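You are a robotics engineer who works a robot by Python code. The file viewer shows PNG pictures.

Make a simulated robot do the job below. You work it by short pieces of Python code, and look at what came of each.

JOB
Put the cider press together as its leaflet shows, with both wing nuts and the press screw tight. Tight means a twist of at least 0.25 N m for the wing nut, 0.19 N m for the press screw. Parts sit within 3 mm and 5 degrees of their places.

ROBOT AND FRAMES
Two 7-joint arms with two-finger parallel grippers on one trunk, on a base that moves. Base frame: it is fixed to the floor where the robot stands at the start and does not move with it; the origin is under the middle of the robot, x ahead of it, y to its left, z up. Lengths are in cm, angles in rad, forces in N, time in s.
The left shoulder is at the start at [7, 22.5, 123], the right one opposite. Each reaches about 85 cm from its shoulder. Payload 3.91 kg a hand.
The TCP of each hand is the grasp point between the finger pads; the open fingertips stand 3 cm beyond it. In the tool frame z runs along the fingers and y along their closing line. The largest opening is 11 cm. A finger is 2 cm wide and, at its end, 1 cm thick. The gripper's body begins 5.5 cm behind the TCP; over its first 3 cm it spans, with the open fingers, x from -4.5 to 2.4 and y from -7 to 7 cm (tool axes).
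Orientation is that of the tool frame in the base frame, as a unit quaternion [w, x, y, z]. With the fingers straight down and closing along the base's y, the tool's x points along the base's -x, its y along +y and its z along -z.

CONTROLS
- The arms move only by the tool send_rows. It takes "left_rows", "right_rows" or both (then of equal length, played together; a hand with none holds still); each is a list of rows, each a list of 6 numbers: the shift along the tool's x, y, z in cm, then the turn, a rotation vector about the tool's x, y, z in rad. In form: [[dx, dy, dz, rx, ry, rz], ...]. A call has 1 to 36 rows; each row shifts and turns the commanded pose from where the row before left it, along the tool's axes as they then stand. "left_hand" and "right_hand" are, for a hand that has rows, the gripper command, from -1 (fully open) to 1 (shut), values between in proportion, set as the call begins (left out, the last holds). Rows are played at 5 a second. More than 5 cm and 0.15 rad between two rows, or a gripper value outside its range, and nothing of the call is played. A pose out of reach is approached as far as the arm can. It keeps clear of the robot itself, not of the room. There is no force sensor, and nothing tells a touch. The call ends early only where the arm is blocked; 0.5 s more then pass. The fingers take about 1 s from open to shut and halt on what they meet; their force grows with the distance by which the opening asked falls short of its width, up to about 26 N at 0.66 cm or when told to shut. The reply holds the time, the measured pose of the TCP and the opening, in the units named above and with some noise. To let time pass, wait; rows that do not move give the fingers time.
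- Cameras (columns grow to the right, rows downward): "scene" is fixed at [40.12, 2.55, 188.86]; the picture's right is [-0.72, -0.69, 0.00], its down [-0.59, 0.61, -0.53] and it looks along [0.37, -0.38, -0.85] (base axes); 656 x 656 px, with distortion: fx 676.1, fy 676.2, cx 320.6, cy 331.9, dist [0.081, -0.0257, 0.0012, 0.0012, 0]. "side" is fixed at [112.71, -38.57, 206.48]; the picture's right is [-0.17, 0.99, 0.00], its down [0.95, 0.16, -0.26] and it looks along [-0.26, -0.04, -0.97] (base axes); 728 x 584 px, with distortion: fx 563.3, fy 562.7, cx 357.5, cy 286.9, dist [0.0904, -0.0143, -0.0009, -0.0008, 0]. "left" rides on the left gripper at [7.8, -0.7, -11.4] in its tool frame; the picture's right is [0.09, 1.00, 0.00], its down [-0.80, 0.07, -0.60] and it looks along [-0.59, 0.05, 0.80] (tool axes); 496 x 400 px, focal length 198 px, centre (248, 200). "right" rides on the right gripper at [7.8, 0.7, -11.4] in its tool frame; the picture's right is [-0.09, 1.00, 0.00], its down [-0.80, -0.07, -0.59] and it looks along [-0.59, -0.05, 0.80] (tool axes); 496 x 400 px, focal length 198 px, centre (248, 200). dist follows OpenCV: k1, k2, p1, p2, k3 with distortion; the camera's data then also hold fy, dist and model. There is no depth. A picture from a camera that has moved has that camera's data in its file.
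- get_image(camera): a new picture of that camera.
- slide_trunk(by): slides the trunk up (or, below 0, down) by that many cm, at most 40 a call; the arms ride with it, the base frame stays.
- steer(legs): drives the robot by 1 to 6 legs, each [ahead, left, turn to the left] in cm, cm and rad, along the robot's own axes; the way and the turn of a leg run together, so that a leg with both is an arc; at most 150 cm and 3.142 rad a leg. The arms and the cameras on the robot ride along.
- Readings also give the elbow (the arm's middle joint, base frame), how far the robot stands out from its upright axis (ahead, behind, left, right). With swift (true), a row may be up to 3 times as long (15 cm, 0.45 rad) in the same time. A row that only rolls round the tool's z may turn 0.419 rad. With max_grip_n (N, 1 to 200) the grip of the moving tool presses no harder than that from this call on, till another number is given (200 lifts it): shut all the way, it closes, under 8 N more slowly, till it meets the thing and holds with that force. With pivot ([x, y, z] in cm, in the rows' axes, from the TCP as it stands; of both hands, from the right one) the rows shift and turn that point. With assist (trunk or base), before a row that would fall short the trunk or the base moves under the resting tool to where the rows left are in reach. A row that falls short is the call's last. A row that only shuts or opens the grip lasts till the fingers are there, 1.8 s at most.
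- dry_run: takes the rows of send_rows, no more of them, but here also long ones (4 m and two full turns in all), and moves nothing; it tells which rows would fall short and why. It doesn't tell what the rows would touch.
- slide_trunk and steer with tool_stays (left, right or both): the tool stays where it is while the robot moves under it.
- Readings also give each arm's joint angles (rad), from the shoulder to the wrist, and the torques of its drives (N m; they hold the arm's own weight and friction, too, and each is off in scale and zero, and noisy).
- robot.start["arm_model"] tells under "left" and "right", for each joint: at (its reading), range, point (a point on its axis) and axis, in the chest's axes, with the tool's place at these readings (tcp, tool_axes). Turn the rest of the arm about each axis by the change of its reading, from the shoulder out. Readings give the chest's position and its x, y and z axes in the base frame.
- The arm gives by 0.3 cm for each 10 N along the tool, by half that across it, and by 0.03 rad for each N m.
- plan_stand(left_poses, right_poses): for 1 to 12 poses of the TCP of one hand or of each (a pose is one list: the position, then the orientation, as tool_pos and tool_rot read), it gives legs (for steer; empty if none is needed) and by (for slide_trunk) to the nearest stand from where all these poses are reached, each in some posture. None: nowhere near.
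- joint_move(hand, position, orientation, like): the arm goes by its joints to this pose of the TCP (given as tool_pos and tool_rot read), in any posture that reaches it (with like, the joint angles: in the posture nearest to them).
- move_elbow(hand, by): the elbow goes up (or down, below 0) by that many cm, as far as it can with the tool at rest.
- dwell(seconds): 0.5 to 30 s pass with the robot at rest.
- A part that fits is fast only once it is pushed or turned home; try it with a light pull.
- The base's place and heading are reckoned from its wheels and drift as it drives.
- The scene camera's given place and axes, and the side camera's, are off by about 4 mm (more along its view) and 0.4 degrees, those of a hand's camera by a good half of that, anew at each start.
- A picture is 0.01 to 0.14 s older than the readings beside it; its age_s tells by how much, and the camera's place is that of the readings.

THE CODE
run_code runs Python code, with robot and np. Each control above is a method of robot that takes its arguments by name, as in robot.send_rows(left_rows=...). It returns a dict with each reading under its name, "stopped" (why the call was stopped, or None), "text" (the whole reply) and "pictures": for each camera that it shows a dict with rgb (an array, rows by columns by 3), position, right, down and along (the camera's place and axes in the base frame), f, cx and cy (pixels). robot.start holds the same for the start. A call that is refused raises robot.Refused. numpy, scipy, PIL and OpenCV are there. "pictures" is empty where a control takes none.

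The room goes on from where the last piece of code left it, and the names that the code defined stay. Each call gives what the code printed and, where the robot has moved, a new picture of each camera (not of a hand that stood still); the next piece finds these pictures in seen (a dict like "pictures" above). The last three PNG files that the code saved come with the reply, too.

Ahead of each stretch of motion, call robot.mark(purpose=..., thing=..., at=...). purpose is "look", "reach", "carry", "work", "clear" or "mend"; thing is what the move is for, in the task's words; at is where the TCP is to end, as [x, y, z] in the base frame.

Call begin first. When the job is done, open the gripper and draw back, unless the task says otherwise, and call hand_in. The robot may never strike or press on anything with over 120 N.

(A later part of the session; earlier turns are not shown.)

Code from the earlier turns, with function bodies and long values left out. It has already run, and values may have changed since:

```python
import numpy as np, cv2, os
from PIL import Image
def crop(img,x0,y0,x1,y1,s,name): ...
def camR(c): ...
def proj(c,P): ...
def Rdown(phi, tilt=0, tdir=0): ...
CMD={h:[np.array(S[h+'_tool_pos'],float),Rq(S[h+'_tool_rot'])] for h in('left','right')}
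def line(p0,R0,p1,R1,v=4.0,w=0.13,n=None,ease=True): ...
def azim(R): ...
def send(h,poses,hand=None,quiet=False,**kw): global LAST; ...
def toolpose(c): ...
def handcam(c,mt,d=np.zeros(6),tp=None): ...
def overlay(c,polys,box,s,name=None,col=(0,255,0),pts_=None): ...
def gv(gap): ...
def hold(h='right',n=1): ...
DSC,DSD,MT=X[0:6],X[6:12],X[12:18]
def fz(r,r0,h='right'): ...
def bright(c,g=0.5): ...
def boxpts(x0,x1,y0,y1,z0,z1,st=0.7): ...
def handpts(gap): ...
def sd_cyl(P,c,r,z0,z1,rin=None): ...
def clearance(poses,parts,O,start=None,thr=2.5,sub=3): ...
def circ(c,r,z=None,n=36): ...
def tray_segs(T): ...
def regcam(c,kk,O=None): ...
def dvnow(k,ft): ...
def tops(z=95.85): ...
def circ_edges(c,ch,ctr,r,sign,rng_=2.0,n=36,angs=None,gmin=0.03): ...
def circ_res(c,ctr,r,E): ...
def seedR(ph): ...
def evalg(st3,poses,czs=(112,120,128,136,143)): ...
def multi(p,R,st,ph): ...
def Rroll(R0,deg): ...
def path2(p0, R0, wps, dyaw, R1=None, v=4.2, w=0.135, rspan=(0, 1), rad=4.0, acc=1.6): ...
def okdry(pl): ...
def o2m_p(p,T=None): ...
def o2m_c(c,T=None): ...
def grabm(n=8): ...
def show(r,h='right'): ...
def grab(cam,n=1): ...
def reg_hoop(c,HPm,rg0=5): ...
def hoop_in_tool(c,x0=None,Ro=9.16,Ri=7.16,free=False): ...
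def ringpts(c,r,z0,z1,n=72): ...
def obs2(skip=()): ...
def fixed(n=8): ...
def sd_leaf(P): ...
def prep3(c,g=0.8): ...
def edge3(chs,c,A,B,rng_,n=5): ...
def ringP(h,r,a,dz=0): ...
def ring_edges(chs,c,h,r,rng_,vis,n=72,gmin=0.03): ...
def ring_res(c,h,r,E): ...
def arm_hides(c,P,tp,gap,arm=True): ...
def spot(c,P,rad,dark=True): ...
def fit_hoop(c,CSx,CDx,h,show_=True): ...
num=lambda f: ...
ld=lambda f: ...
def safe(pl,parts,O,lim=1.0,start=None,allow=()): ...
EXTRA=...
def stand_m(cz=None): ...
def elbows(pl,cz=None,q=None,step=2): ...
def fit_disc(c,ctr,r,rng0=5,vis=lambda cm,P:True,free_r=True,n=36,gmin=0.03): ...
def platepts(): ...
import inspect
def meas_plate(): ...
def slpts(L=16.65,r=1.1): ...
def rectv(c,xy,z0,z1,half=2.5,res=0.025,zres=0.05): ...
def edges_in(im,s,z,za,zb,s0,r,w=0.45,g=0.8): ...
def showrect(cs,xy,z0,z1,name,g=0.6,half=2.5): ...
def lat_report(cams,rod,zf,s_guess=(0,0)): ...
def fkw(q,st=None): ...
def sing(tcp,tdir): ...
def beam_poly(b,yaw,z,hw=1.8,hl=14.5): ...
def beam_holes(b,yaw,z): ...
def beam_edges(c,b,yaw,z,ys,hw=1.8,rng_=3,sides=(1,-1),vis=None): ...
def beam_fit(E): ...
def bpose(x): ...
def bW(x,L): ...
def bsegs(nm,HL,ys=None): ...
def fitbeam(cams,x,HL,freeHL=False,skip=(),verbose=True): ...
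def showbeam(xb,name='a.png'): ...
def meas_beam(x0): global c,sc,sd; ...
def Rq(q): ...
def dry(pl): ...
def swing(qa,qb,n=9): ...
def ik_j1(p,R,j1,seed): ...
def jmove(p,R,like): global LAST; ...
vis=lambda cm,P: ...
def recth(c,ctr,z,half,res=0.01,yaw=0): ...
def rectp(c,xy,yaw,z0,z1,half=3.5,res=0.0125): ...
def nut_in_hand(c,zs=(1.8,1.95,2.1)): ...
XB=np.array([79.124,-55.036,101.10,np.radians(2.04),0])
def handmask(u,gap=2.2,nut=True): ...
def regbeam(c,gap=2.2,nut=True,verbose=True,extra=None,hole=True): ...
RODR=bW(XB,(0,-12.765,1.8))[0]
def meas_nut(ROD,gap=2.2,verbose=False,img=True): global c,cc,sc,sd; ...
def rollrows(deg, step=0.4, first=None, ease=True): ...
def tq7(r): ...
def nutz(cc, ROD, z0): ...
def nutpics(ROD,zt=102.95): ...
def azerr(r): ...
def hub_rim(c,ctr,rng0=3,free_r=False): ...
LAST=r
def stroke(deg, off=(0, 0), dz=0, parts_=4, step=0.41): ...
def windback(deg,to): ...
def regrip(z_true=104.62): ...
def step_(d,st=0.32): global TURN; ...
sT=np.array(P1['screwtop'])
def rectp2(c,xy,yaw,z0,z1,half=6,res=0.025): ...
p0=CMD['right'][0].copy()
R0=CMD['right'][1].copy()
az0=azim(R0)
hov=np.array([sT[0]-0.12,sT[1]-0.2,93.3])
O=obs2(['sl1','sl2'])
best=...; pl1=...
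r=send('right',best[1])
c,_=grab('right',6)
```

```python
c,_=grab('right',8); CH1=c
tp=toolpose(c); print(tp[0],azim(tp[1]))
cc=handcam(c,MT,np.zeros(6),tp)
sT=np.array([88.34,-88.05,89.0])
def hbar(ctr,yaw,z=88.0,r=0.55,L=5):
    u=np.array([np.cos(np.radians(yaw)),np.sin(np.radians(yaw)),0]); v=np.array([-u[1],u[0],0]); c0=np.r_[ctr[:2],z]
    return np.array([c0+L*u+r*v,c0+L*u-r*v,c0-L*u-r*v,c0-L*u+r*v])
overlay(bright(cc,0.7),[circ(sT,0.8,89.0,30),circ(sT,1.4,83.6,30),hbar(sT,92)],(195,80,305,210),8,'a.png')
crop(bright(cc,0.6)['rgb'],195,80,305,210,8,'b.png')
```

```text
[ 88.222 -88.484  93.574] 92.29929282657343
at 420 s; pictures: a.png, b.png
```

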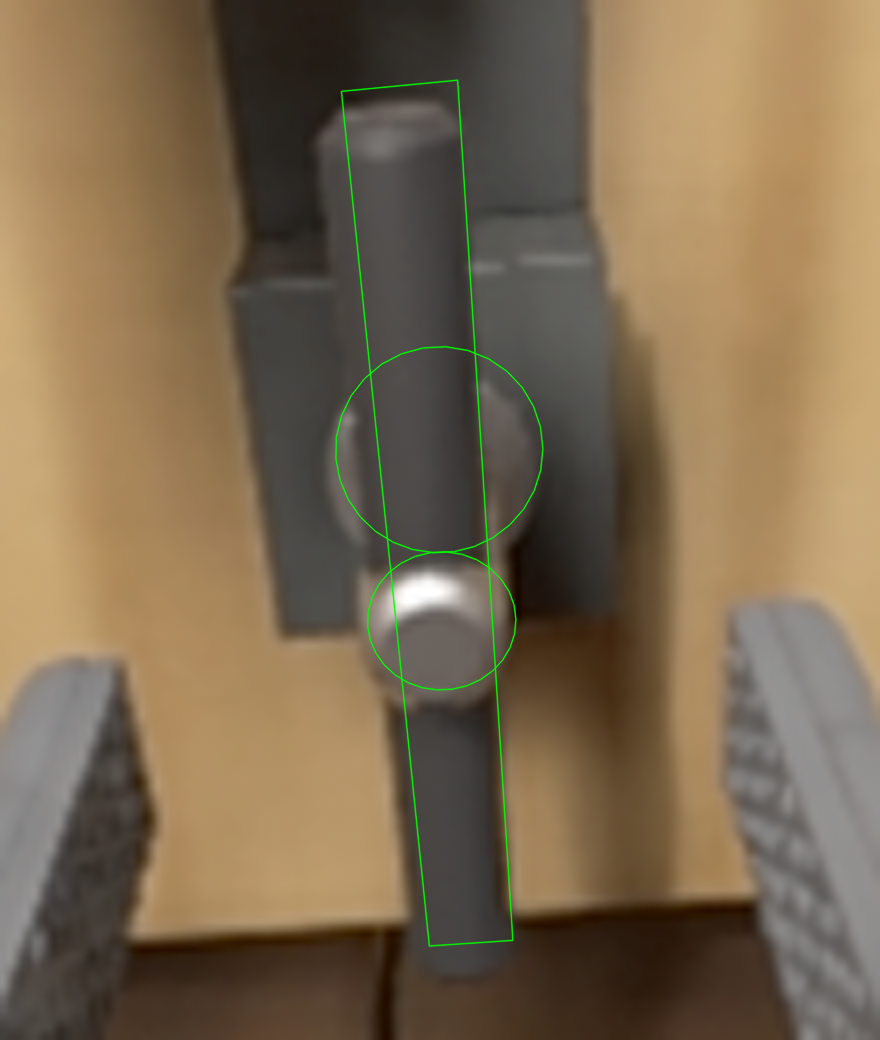

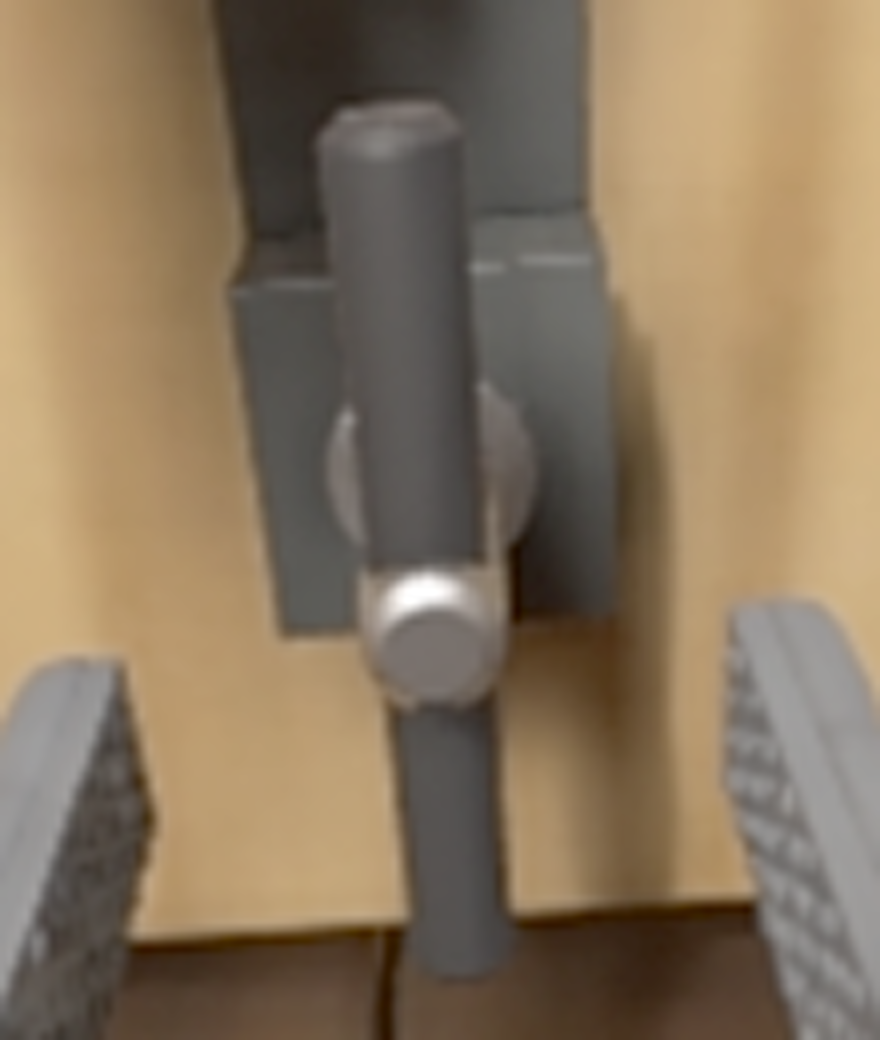

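```python
def ray(c,uv):
    d=camR(c).T@np.array([(uv[0]-c['cx'])/c['f'],(uv[1]-c['cy'])/c['f'],1.]); return c['position'],d/np.linalg.norm(d)
def atz_(c,uv,z):
    o,d=ray(c,uv); return o+d*(z-o[2])/d[2]
Z=lambda x,y:(195+x/8,80+y/8)
for z in (88.8,89.0,89.2): print('top',atz_(cc,Z(433,648),z))
print('collar',[atz_(cc,Z(*u),83.6) for u in [(327,470),(538,462)]])
print('handle near',[atz_(cc,Z(*u),88.0) for u in [(319,150),(464,138)]])
print('handle far',[atz_(cc,Z(*u),88.0) for u in [(414,950),(512,945)]])
print('shaft',[atz_(cc,Z(*u),88.7) for u in [(360,630),(508,622)]])
print(fit_disc(cc,np.array([88.25,-88.3,89.0]),0.55,rng0=2,n=24,gmin=0.015))
print(fit_disc(cc,np.array([88.25,-88.3,83.6]),1.4,rng0=2,n=36,gmin=0.015,vis=lambda cm,P:abs(np.atleast_2d(P).mean(0)[0]-88.25)>1.05))
sc,sd=fixed(8)
sT2=atz_(cc,Z(433,648),89.0)
u=proj(sc,sT2)[0]; a=overlay(bright(sc,0.7),[circ(sT2,0.8,89.0,30),circ(sT2,1.4,83.6,30),hbar(sT2,92.5)],(u[0]-35,u[1]-30,u[0]+35,u[1]+45),10)
u=proj(sd,sT2)[0]; b=overlay(bright(sd,0.7),[circ(sT2,0.8,89.0,30),circ(sT2,1.4,83.6,30),hbar(sT2,92.5)],(u[0]-35,u[1]-30,u[0]+35,u[1]+45),10)
Image.fromarray(np.hstack([a,b])).save('a.png')
```

```text
top [ 88.228 -88.435  88.8  ]
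top [ 88.232 -88.34   89.   ]
top [ 88.236 -88.246  89.2  ]
collar [array([ 86.806, -88.198,  83.6  ]), array([ 89.673, -88.229,  83.6  ])]
handle near [array([ 87.36, -83.56,  88.  ]), array([ 88.758, -83.526,  88.   ])]
handle far [array([ 87.759, -93.122,  88.   ]), array([ 89.052, -93.103,  88.   ])]
shaft [array([ 87.433, -88.228,  88.7  ]), array([ 89.063, -88.213,  88.7  ])]
(array([ 88.248, -88.521,  89.   ]), np.float64(0.648737431772326), 17, np.float64(0.1654028438551881))
(array([ 88.222, -88.352,  83.6  ]), np.float64(1.4237783391326808), 17, np.float64(0.11967906479989425))
at 420 s; pictures: a.png
```

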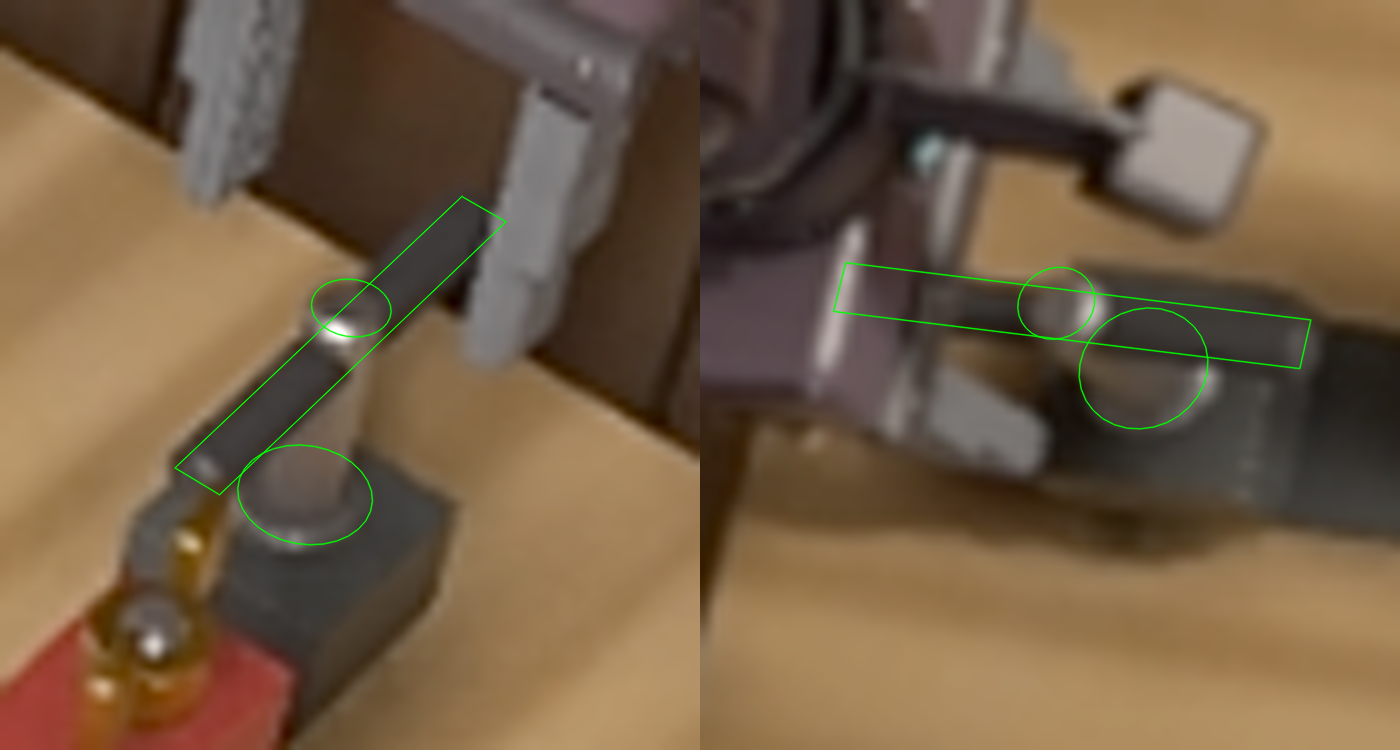

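```python
p0,R0=CMD['right']
tg=np.array([88.23,-88.08,87.15])
pl=line(p0,R0,tg,R0,n=6)
assert okdry(pl)
r=send('right',pl,hand=gv(3.8)); R_open=r
c,_=grab('right',8); CH2=c
tp=toolpose(c); print(tp[0],azim(tp[1]))
cc=handcam(c,MT,np.zeros(6),tp)
sT2=np.array([88.23,-88.3,89.0])
overlay(bright(cc,0.7),[circ(sT2,0.8,89.0,30),circ(sT2,0.55,89.0,30),circ(sT2,1.42,83.6,30),hbar(sT2,92,r=0.67)],(185,80,315,240),6,'a.png')
```

```text
6 every row is in reach
t 422.1 pos [ 88.02 -88.17  87.36] az 92.07 err [-0.21 -0.09  0.21] rot err [-0.     0.003  0.001] gap 3.79 stop None
   q [0.541, 1.389, -1.428, 1.161, -0.695, 0.164, -3.012] tq [6.32, 13.67, 4.01, -2.26, 0.06, 0.29, -0.05] el [69.28, -84.66, 135.29] chest [41.94, -39.65, 141.34]
[ 88.188 -88.336  87.286] 92.20495617374786
at 422 s; pictures: scene, right, side, a.png
```

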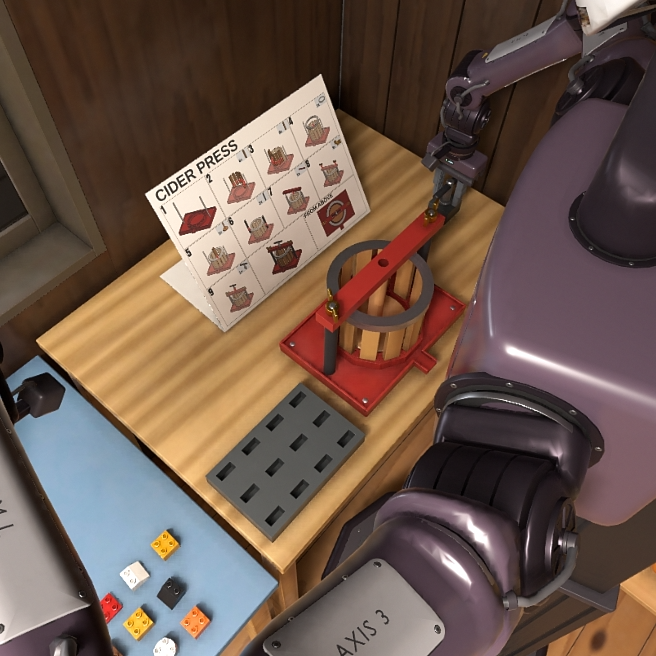

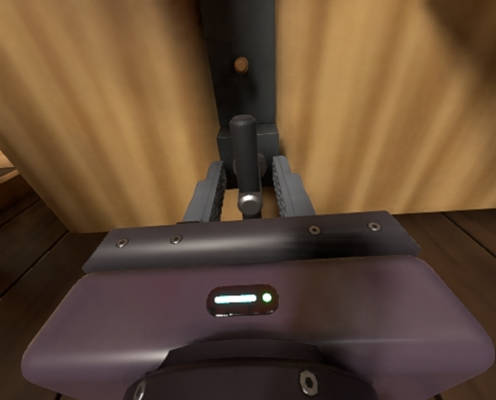

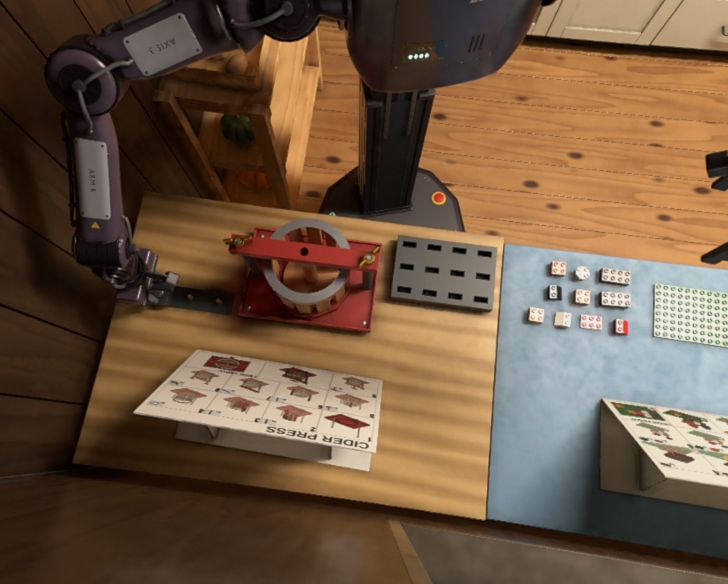

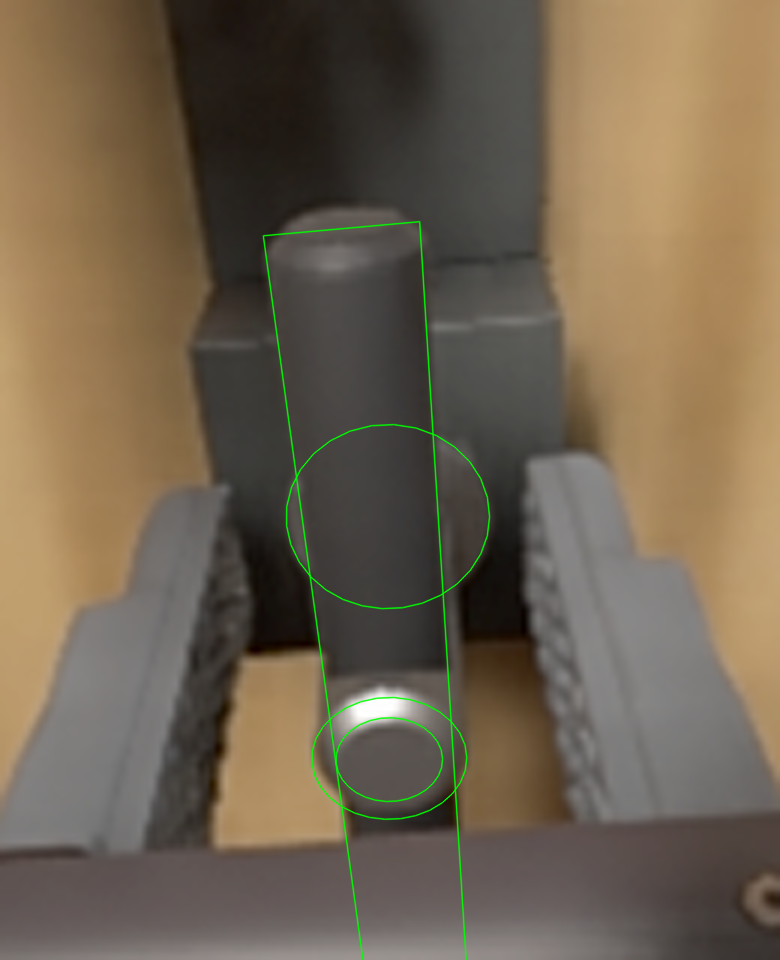

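```python
r=send('right',hold(),hand=1); R_grip=r
print('fz',fz(r,R_open))
c,_=grab('right',8); CH3=c
tp=toolpose(c); print(tp[0],azim(tp[1]))
cc=handcam(c,MT,np.zeros(6),tp)
overlay(bright(cc,0.7),[circ(sT2,0.8,89.0,30),circ(sT2,0.55,89.0,30),circ(sT2,1.42,83.6,30),hbar(sT2,92,r=0.67)],(185,80,315,240),6,'a.png')
```

```text
t 423.1 pos [ 88.19 -88.21  87.29] az 92.07 err [-0.04 -0.13  0.14] rot err [0.001 0.004 0.001] gap 1.56 stop None
   q [0.543, 1.388, -1.426, 1.157, -0.696, 0.164, -3.014] tq [6.34, 13.27, 4.39, -1.95, 0.01, 0.36, -0.07] el [69.45, -84.51, 135.07] chest [41.93, -39.65, 141.34]
fz 0.4
[ 88.151 -88.271  87.352] 92.3314939495031
at 423 s; pictures: scene, right, side, a.png
```

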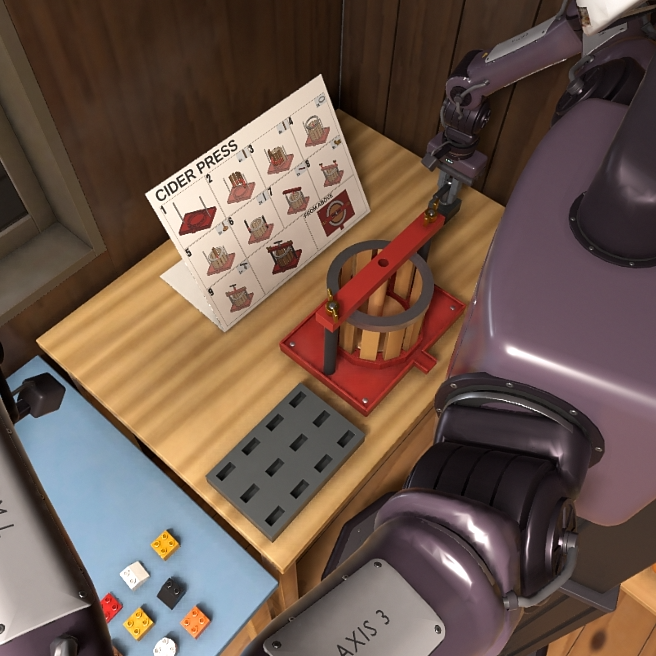

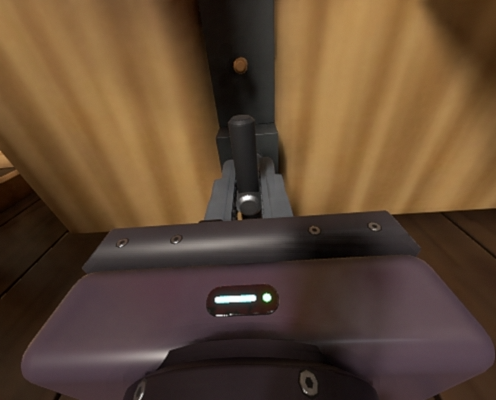

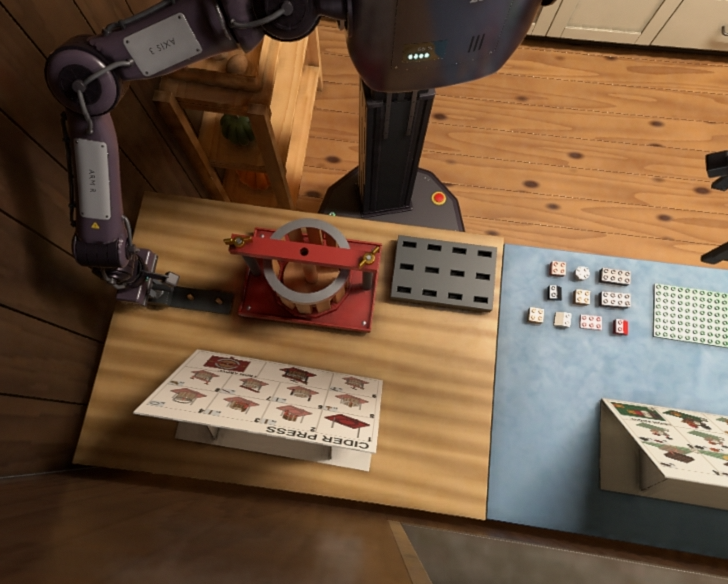

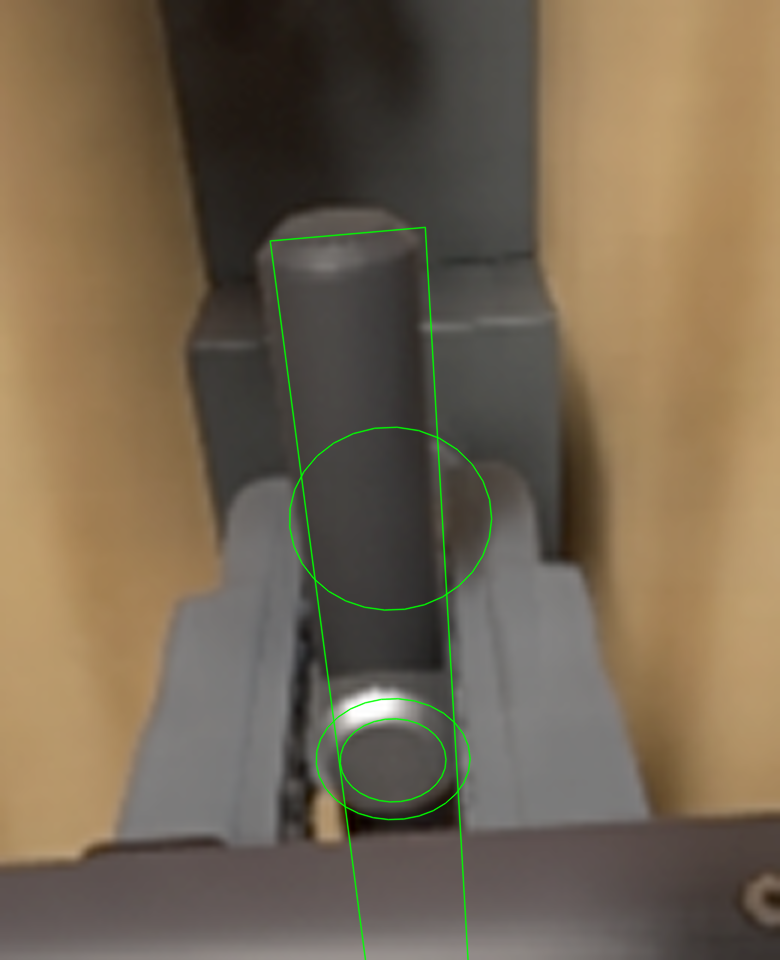

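```python
p0,R0=CMD['right']
def cylpts(r,z0,z1,n=10,st=0.7):
    zs=np.linspace(z0,z1,max(2,int(np.ceil((z1-z0)/st))+1)); a=np.linspace(0,2*np.pi,n,endpoint=False)
    return np.array([(r*np.cos(t),r*np.sin(t),z) for z in zs for t in a])
parts=handpts(1.6); parts['screw']=np.vstack([cylpts(0.8,-1.7,7.3),cylpts(1.42,3.7,4.2)]); parts['handle']=boxpts(-5,5,-.7,.7,-1.4,0)
HOLE=XB[:3].copy()
hv=np.array([HOLE[0],HOLE[1],109.3])
O=obs2(['sl1','sl2','screw','table','rack'])
for az in (135,140,145,150,155):
    dy=az-azim(R0)
    pl=path2(p0,R0,[(p0[0],p0[1],101),(84.5,-66,112.5),(hv[0],hv[1],112.0),hv],dy,v=4.2,rspan=(0.1,0.95),rad=[8,8,2.2])
    q=elbows(pl,step=4); print(az,np.round(q,2),len(pl),dry(pl))
print(clearance(pl,parts,O,None,3,3))
for p,R in pl: print(np.round(p,2),round(azim(R),1))
```

```text
margin,elbow [(0.19, 71, -83, 138), (0.41, 73, -79, 153), (0.29, 69, -78, 159), (0.13, 72, -83, 145), (0.14, 74, -81, 146)]
135 [-1.01  1.92  0.69  2.37 -1.2  -0.11 -2.55] 15 False
margin,elbow [(0.19, 71, -83, 138), (0.4, 73, -79, 153), (0.25, 69, -77, 160), (0.13, 72, -83, 145), (0.14, 74, -81, 146)]
140 [-1.01  1.92  0.69  2.37 -1.2  -0.11 -2.63] 15 True
margin,elbow [(0.19, 71, -83, 138), (0.4, 74, -79, 153), (0.21, 70, -76, 160), (0.13, 72, -83, 145), (0.14, 74, -81, 146)]
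145 [-1.01  1.92  0.69  2.37 -1.2  -0.11 -2.72] 15 True
margin,elbow [(0.19, 71, -83, 138), (0.39, 74, -79, 153), (0.18, 70, -75, 161), (0.13, 72, -83, 145), (0.14, 74, -81, 146)]
150 [-1.01  1.92  0.69  2.37 -1.2  -0.11 -2.81] 15 False
margin,elbow [(0.19, 71, -83, 138), (0.38, 74, -78, 153), (0.14, 71, -74, 161), (0.11, 72, -80, 152), (0.13, 75, -80, 150)]
155 [-0.83  2.03  0.47  2.38 -1.07 -0.07 -2.87] 15 False
{('screw', 'beam'): (0.88, 14), ('screw', 'nutR'): (1.39, 10)}
[ 88.23 -88.08  88.19] 92.0
[ 88.23 -88.08  90.75] 92.0
[ 88.22 -88.    94.6 ] 93.9
[ 88.05 -87.04  98.5 ] 98.4
[ 87.68 -84.85 101.84] 104.1
[ 87.15 -81.71 104.29] 110.5
[ 86.56 -78.18 106.16] 117.6
[ 85.96 -74.65 108.  ] 124.8
[ 85.32 -71.09 109.79] 132.0
[ 84.43 -67.42 111.21] 138.9
[ 83.19 -63.69 112.08] 145.1
[ 81.56 -60.01 112.23] 150.4
[ 79.87 -56.55 112.03] 154.2
[ 79.14 -55.07 110.34] 155.0
[ 79.12 -55.04 109.3 ] 155.0
at 423 s; pictures: scene, side
```

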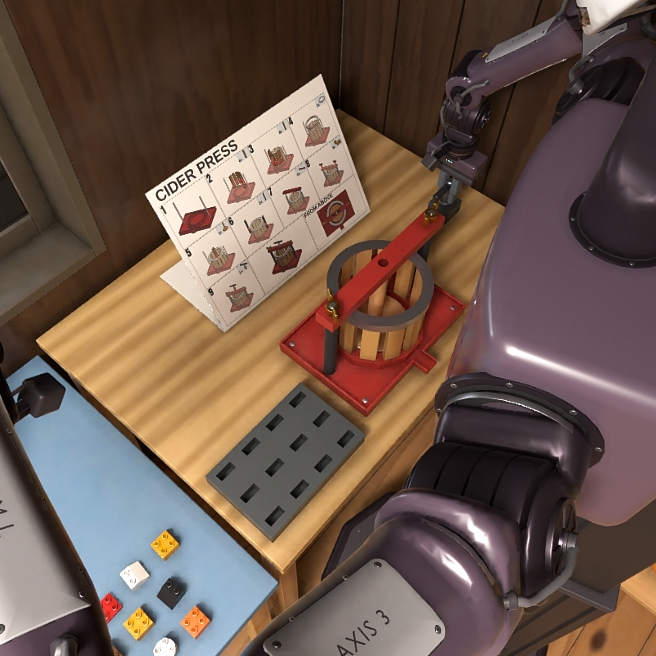

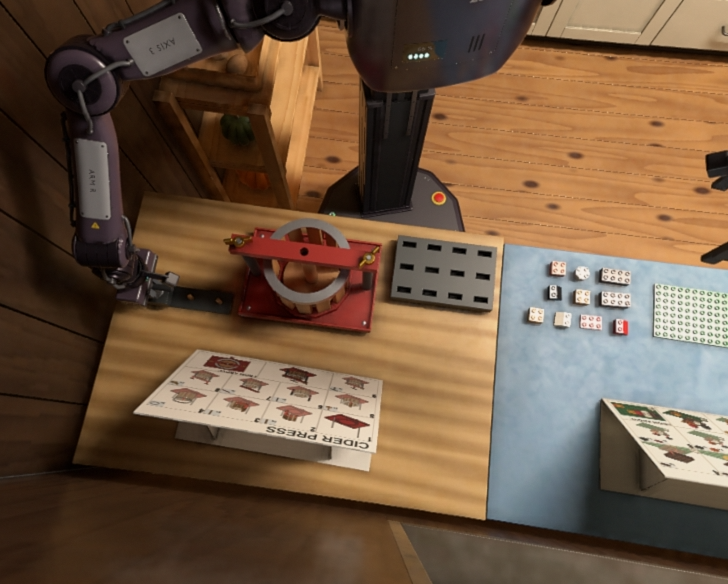

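```python
for az in (135,140,145,150,155):
    dy=az-azim(R0)
    pl=path2(p0,R0,[(p0[0],p0[1],101),(85.5,-66,112.5),(hv[0],hv[1],111.5),hv],dy,v=3.6,rspan=(0.1,0.95),rad=[8,8,2.0])
    okdry(pl)
print([j['range'] for j in robot.start['arm_model']['right']['joints']] if 'joints' in robot.start['arm_model']['right'] else robot.start['arm_model']['right'])
print(LAST['text'])
```

```text
17 every row is in reach
17 every row is in reach
17 every row is in reach
17 right hand would fall short: row 4 (row 4: joint 7 at its end (1 is at the shoulder); short by 3.4 cm and 0.052 rad; another posture of the arm reaches the last pose; with assist the robot looks for a place from which the rows are in reach)
17 right hand would fall short: row 4 (row 4: joint 7 at its end (1 is at the shoulder); short by 3.4 cm and 0.07 rad; another posture of the arm reaches the last pose; with assist the robot looks for a place from which the rows are in reach)
{'at': [-0.22323, 2.31012, 0.27349, 1.73503, -1.40307, 0.69953, 1.98706], 'range': [[-1.15192, 2.96706], [-0.40143, 2.56563], [-2.56563, 2.56563], [0.03491, 2.51327], [-1.46608, 1.46608], [-2.00713, 2.00713], [-3.00197, 3.00197]], 'point': [[6.59, -15.27, 0.07], [6.59, -22.27, 0.08], [7.91, -28.91, 6.01], [12.96, -44.04, 19.82], [40.53, -36.88, 17.61], [42.52, -41.32, 11.89], [42.55, -41.33, 6.39]], 'axis': [[0.0, -1.0, 0.0019], [-0.9759, 0.0004, 0.218], [0.1469, -0.7377, 0.6589], [-0.1084, 0.6501, 0.7521], [0.3057, -0.6981, 0.6475], [0.9146, 0.4044, 0.0043], [0.0059, -0.0027, -1.0]], 'slides': [False, False, False, False, False, False, False], 'tcp': [42.63, -41.37, -7.11], 'tool_axes': [[-1.0, -0.0001, -0.0059], [-0.0001, 1.0, -0.0027], [0.0059, -0.0027, -1.0]], 'A': array([[ 0.   , -1.   ,  0.002],
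       [-0.976,  0.   ,  0.218],
       [ 0.147, -0.738,  0.659],
       [-0.108,  0.65 ,  0.752],
       [ 0.306, -0.698,  0.647],
       [ 0.915,  0.404,  0.004],
       [ 0.006, -0.003, -1.   ]]), 'P': array([[  6.59, -15.27,   0.07],
       [  6.59, -22.27,   0.08],
       [  7.91, -28.91,   6.01],
       [ 12.96, -44.04,  19.82],
       [ 40.53, -36.88,  17.61],
       [ 42.52, -41.32,  11.89],
       [ 42.55, -41.33,   6.39]]), 'K': [array([[ 0.   , -0.002, -1.   ],
       [ 0.002,  0.   , -0.   ],
       [ 1.   ,  0.   ,  0.   ]]), array([[ 0.   , -0.218,  0.   ],
       [ 0.218,  0.   ,  0.976],
       [-0.   , -0.976,  0.   ]]), array([[ 0.   , -0.659, -0.738],
       [ 0.659,  0.   , -0.147],
       [ 0.738,  0.147,  0.   ]]), array([[ 0.   , -0.752,  0.65 ],
       [ 0.752,  0.   ,  0.108],
       [-0.65 , -0.108,  0.   ]]), array([[ 0.   , -0.647, -0.698],
       [ 0.647,  0.   , -0.306],
       [ 0.698,  0.306,  0.   ]]), array([[ 0.   , -0.004,  0.404],
       [ 0.004,  0.   , -0.915],
       [-0.404,  0.915,  0.   ]]), array([[ 0.   ,  1.   , -0.003],
       [-1.   ,  0.   , -0.006],
       [ 0.003,  0.006,  0.   ]])], 'K2': [array([[-1.   ,  0.   ,  0.   ],
       [ 0.   , -0.   , -0.002],
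       [ 0.   , -0.002, -1.   ]]), array([[-0.048, -0.   , -0.213],
       [-0.   , -1.   ,  0.   ],
       [-0.213,  0.   , -0.952]]), array([[-0.978, -0.108,  0.097],
       [-0.108, -0.456, -0.486],
       [ 0.097, -0.486, -0.566]]), array([[-0.988, -0.07 , -0.082],
       [-0.07 , -0.577,  0.489],
       [-0.082,  0.489, -0.434]]), array([[-0.907, -0.213,  0.198],
       [-0.213, -0.513, -0.452],
       [ 0.198, -0.452, -0.581]]), array([[-0.164,  0.37 ,  0.004],
       [ 0.37 , -0.836,  0.002],
       [ 0.004,  0.002, -1.   ]]), array([[-1.   , -0.   , -0.006],
       [-0.   , -1.   ,  0.003],
       [-0.006,  0.003, -0.   ]])], 'T': array([ 42.63, -41.37,  -7.11]), 'TA': array([[-1.   , -0.   ,  0.006],
       [-0.   ,  1.   , -0.003],
       [-0.006, -0.003, -1.   ]])}
t: 423.1
left_tool_pos: [72.1, 8.54, 128.67]
left_tool_rot: [0.002, -0.672, 0.741, -0.001]
left_finger_gap: 11.01
left_joint angles: [2.665, 0.927, -2.569, 1.845, -1.393, 0.538, -2.925]
left_joint torques: [12.99, -11.11, 7.22, -1.94, 0.05, 0.22, -0.06]
left_elbow: [42.12, 9.37, 157.39]
right_tool_pos: [88.88, -87.79, 87.29]
right_tool_rot: [-0.002, 0.691, 0.723, -0.001]
right_finger_gap: 1.56
right_joint angles: [0.543, 1.388, -1.426, 1.157, -0.696, 0.164, -3.014]
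right_joint torques: [6.34, 13.27, 4.39, -1.95, 0.01, 0.36, -0.07]
right_elbow: [69.45, -84.51, 135.07]
right joints allow a turn about the tool's z of: [6.283, 0.0]
trunk travel left (down, up): [-91.0, 3.0]
robot x, y, heading: [41.38, -39.69, 0.342]
stands out: [51.7, 26.5, 53.8, 66.1]
chest position: [41.93, -39.65, 141.34]
chest axes: [[0.9417, 0.3363, -0.0029], [-0.3363, 0.9418, 0.001], [0.0031, 0.0, 1.0]]
at 423 s; pictures: scene, side
```

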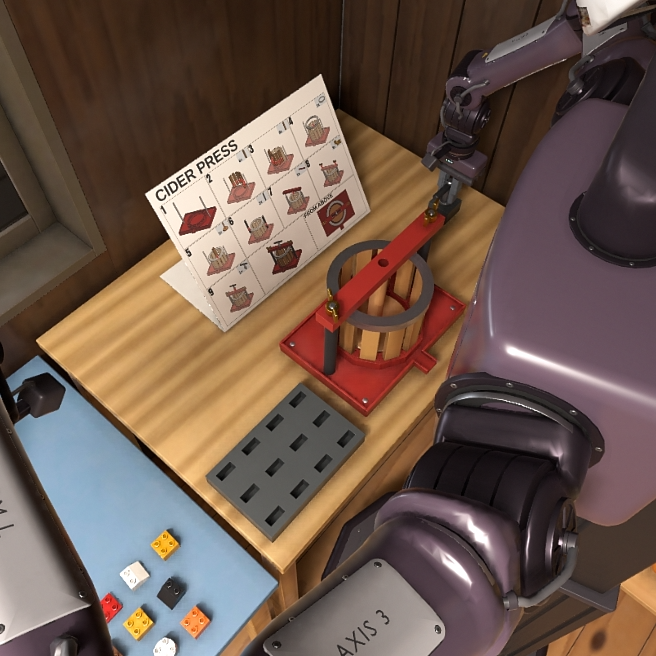

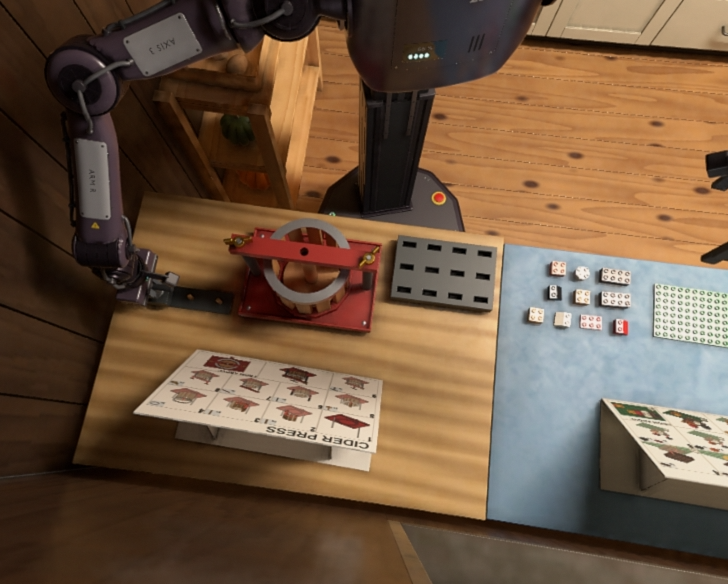

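```python
def with_az(pl,az0,az1,dip=5,s0=0.25):
    P=np.array([p0]+[p for p,R in pl]); d=np.r_[0,np.cumsum(np.linalg.norm(np.diff(P,axis=0),axis=1))]; s=d[1:]/d[-1]; out=[]
    for (p,R),si in zip(pl,s):
        u=np.clip((si-s0)/(0.96-s0),0,1); u=0.7*u+0.3*u*u*(3-2*u); v=np.clip(si/s0,0,1); v=v*v*(3-2*v)
        out.append((p,Rdown(az0-dip*v+(az1-az0+dip)*u)))
    return out
pl0=path2(p0,R0,[(p0[0],p0[1],101.5),(86.0,-66,112.3),(hv[0],hv[1],111.3),hv],0,v=3.3,rad=[8,8,1.8])
res={}
for az in (140,145,150,155):
    pl=with_az(pl0,azim(R0),az,dip=3,s0=0.2)
    print(az,'max step',np.abs(np.diff([azim(R) for p,R in pl])).max()); 
    try: res[az]=(okdry(pl),pl)
    except Exception as e: print(e)
print(clearance(pl,parts,O,None,3,3))
```

```text
140 max step 4.761119119287386
18 right hand would fall short: row 14 (row 14: joint 5 at its end (1 is at the shoulder); short by 1.5 cm and 0.035 rad; another posture of the arm reaches the last pose; with assist the robot looks for a place from which the rows are in reach)
145 max step 5.227895503531258
18 right hand would fall short: row 14 (row 14: joint 5 at its end (1 is at the shoulder); short by 1.4 cm and 0.035 rad; another posture of the arm reaches the last pose; with assist the robot looks for a place from which the rows are in reach)
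150 max step 5.694671887775115
18 every row is in reach
155 max step 6.161448272019001
18 every row is in reach
{('screw', 'beam'): (0.88, 17), ('screw', 'nutR'): (2.4, 12)}
at 423 s; pictures: scene, side
```

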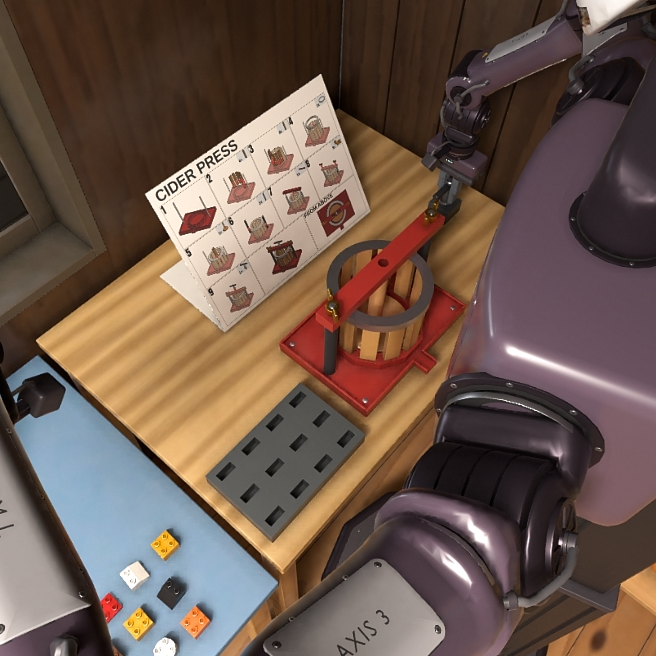

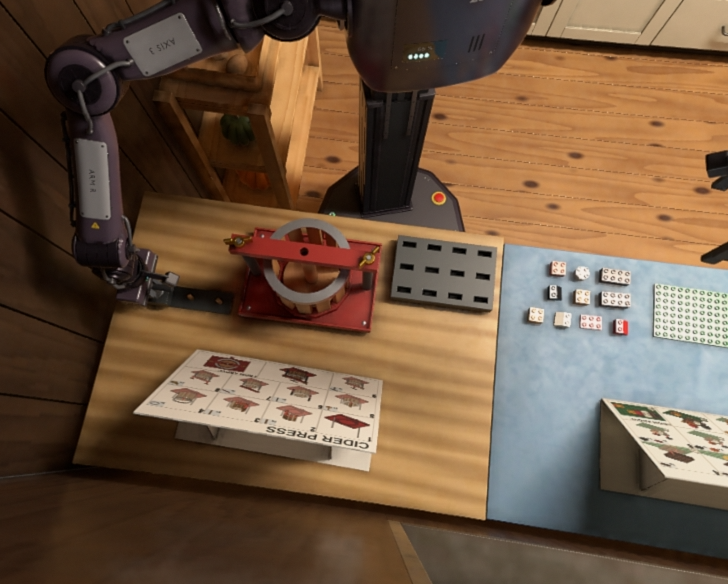

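```python
hv=np.array([HOLE[0],HOLE[1],109.2])
res={}
for zz in (110.0,110.5):
  for v in (3.0,3.6):
    pl0=path2(p0,R0,[(p0[0],p0[1],100),(86.3,-64,zz),(hv[0],hv[1],zz),hv],0,v=v,rad=[7,7,0.9])
    for az in (140,145,150,155):
        pl=with_az(pl0,azim(R0),az,dip=3,s0=0.2)
        res[(zz,v,az)]=(dry(pl),pl)
    print(zz,v,[res[(zz,v,az)][0] for az in (140,145,150,155)],len(pl),clearance(pl,parts,O,None,3,3))
for p,R in res[(110.5,3.0,150)][1]: print(np.round(p,2),round(azim(R),1))
```

```text
110.0 3.0 [True, True, True, True] 18 {('screw', 'beam'): (0.78, 17), ('screw', 'nutR'): (2.79, 12), ('fing', 'nutR'): (2.8, 11)}
110.0 3.6 [True, True, True, True] 16 {('screw', 'beam'): (0.78, 15), ('fing', 'nutR'): (2.75, 10), ('screw', 'nutR'): (2.77, 10)}
110.5 3.0 [True, True, True, True] 19 {('screw', 'beam'): (0.78, 18), ('screw', 'nutR'): (2.92, 12)}
110.5 3.6 [True, True, True, True] 16 {('screw', 'beam'): (0.78, 15), ('screw', 'nutR'): (2.91, 10), ('fing', 'nutR'): (2.99, 10)}
[ 88.23 -88.08  88.17] 91.9
[ 88.23 -88.08  90.61] 91.2
[ 88.23 -88.06  93.46] 89.9
[ 88.2  -87.66  96.26] 89.0
[ 88.11 -86.53  98.86] 91.5
[ 87.96 -84.66 100.98] 95.4
[ 87.76 -82.27 102.51] 99.8
[ 87.56 -79.68 103.66] 104.6
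[ 87.35 -77.08 104.8 ] 109.6
[ 87.14 -74.48 105.93] 114.8
[ 86.93 -71.87 107.07] 120.1
[ 86.69 -69.27 108.19] 125.4
[ 86.2  -66.64 109.16] 130.6
[ 85.35 -64.04 109.91] 135.6
[ 84.11 -61.53 110.37] 140.3
[ 82.46 -59.21 110.5 ] 144.5
[ 80.69 -56.99 110.5 ] 148.4
[ 79.22 -55.16 110.19] 150.0
[ 79.12 -55.04 109.2 ] 150.0
at 423 s; pictures: scene, side
```

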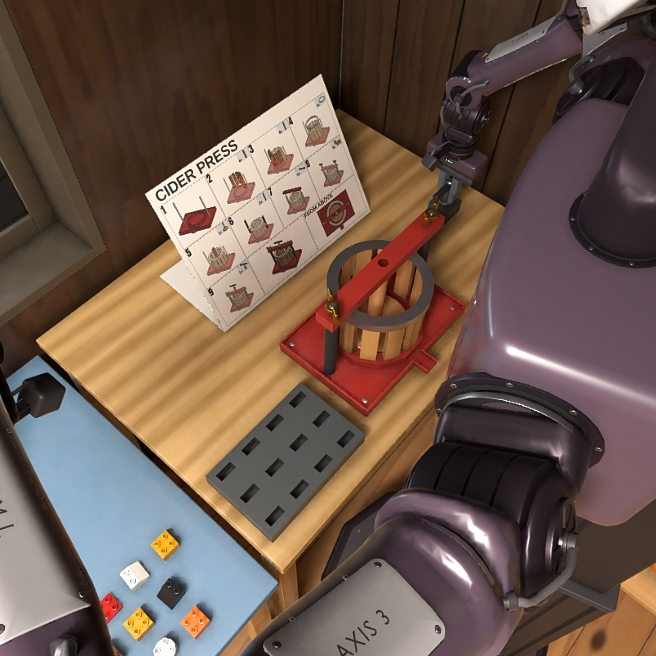

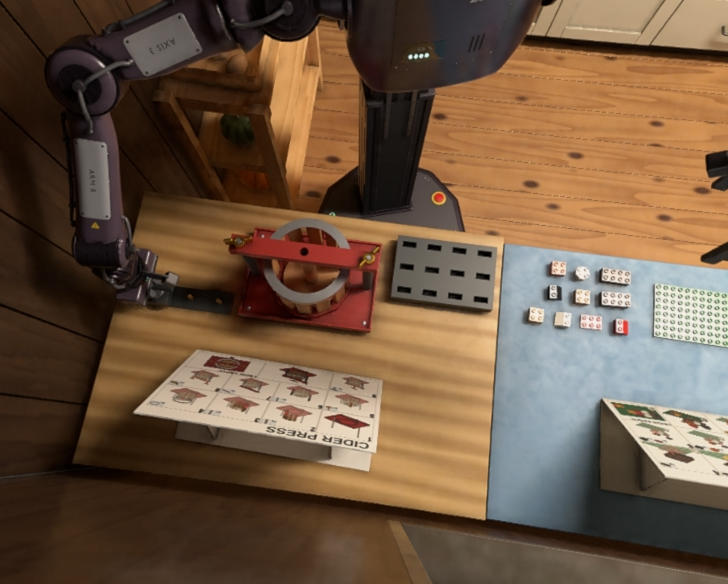

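```python
pl=res[(110.5,3.0,150)][1]
pl=[(p0+[0,0,0.35],R0),(p0+[0,0,1.5],pl[0][1]),(p0+[0,0,3.6],pl[1][1])]+pl[2:-1]+[(np.array([79.3,-55.25,110.25]),pl[-1][1])][:0]+[(hv+[0,0,0.3],pl[-1][1]),pl[-1]]
assert okdry(pl)
robot.mark(purpose='carry',thing='press screw',at=[79.1,-55.0,105.8])
r=send('right',pl); RF=r
c,_=grab('right',8); CH4=c
sc,sd=fixed(8)
u=proj(sc,HOLE+[0,0,3])[0]; crop(bright(sc,0.7)['rgb'],int(u[0]-40),int(u[1]-45),int(u[0]+40),int(u[1]+35),10,'a.png')
crop(bright(c,0.7)['rgb'],150,60,350,240,5,'b.png')
```

```text
21 every row is in reach
t 428.7 pos [ 78.68 -55.41 109.39] az 150.04 err [-0.44 -0.38  0.19] rot err [0.007 0.002 0.001] gap 1.56 stop None
   q [-0.738, 2.059, 0.351, 2.419, -1.004, -0.077, -2.77] tq [9.54, 5.46, 5.22, -0.35, 0.11, 0.37, -0.09] el [75.39, -79.34, 151.17] chest [42.02, -39.34, 141.54]
at 429 s; pictures: scene, right, side, a.png, b.png
```

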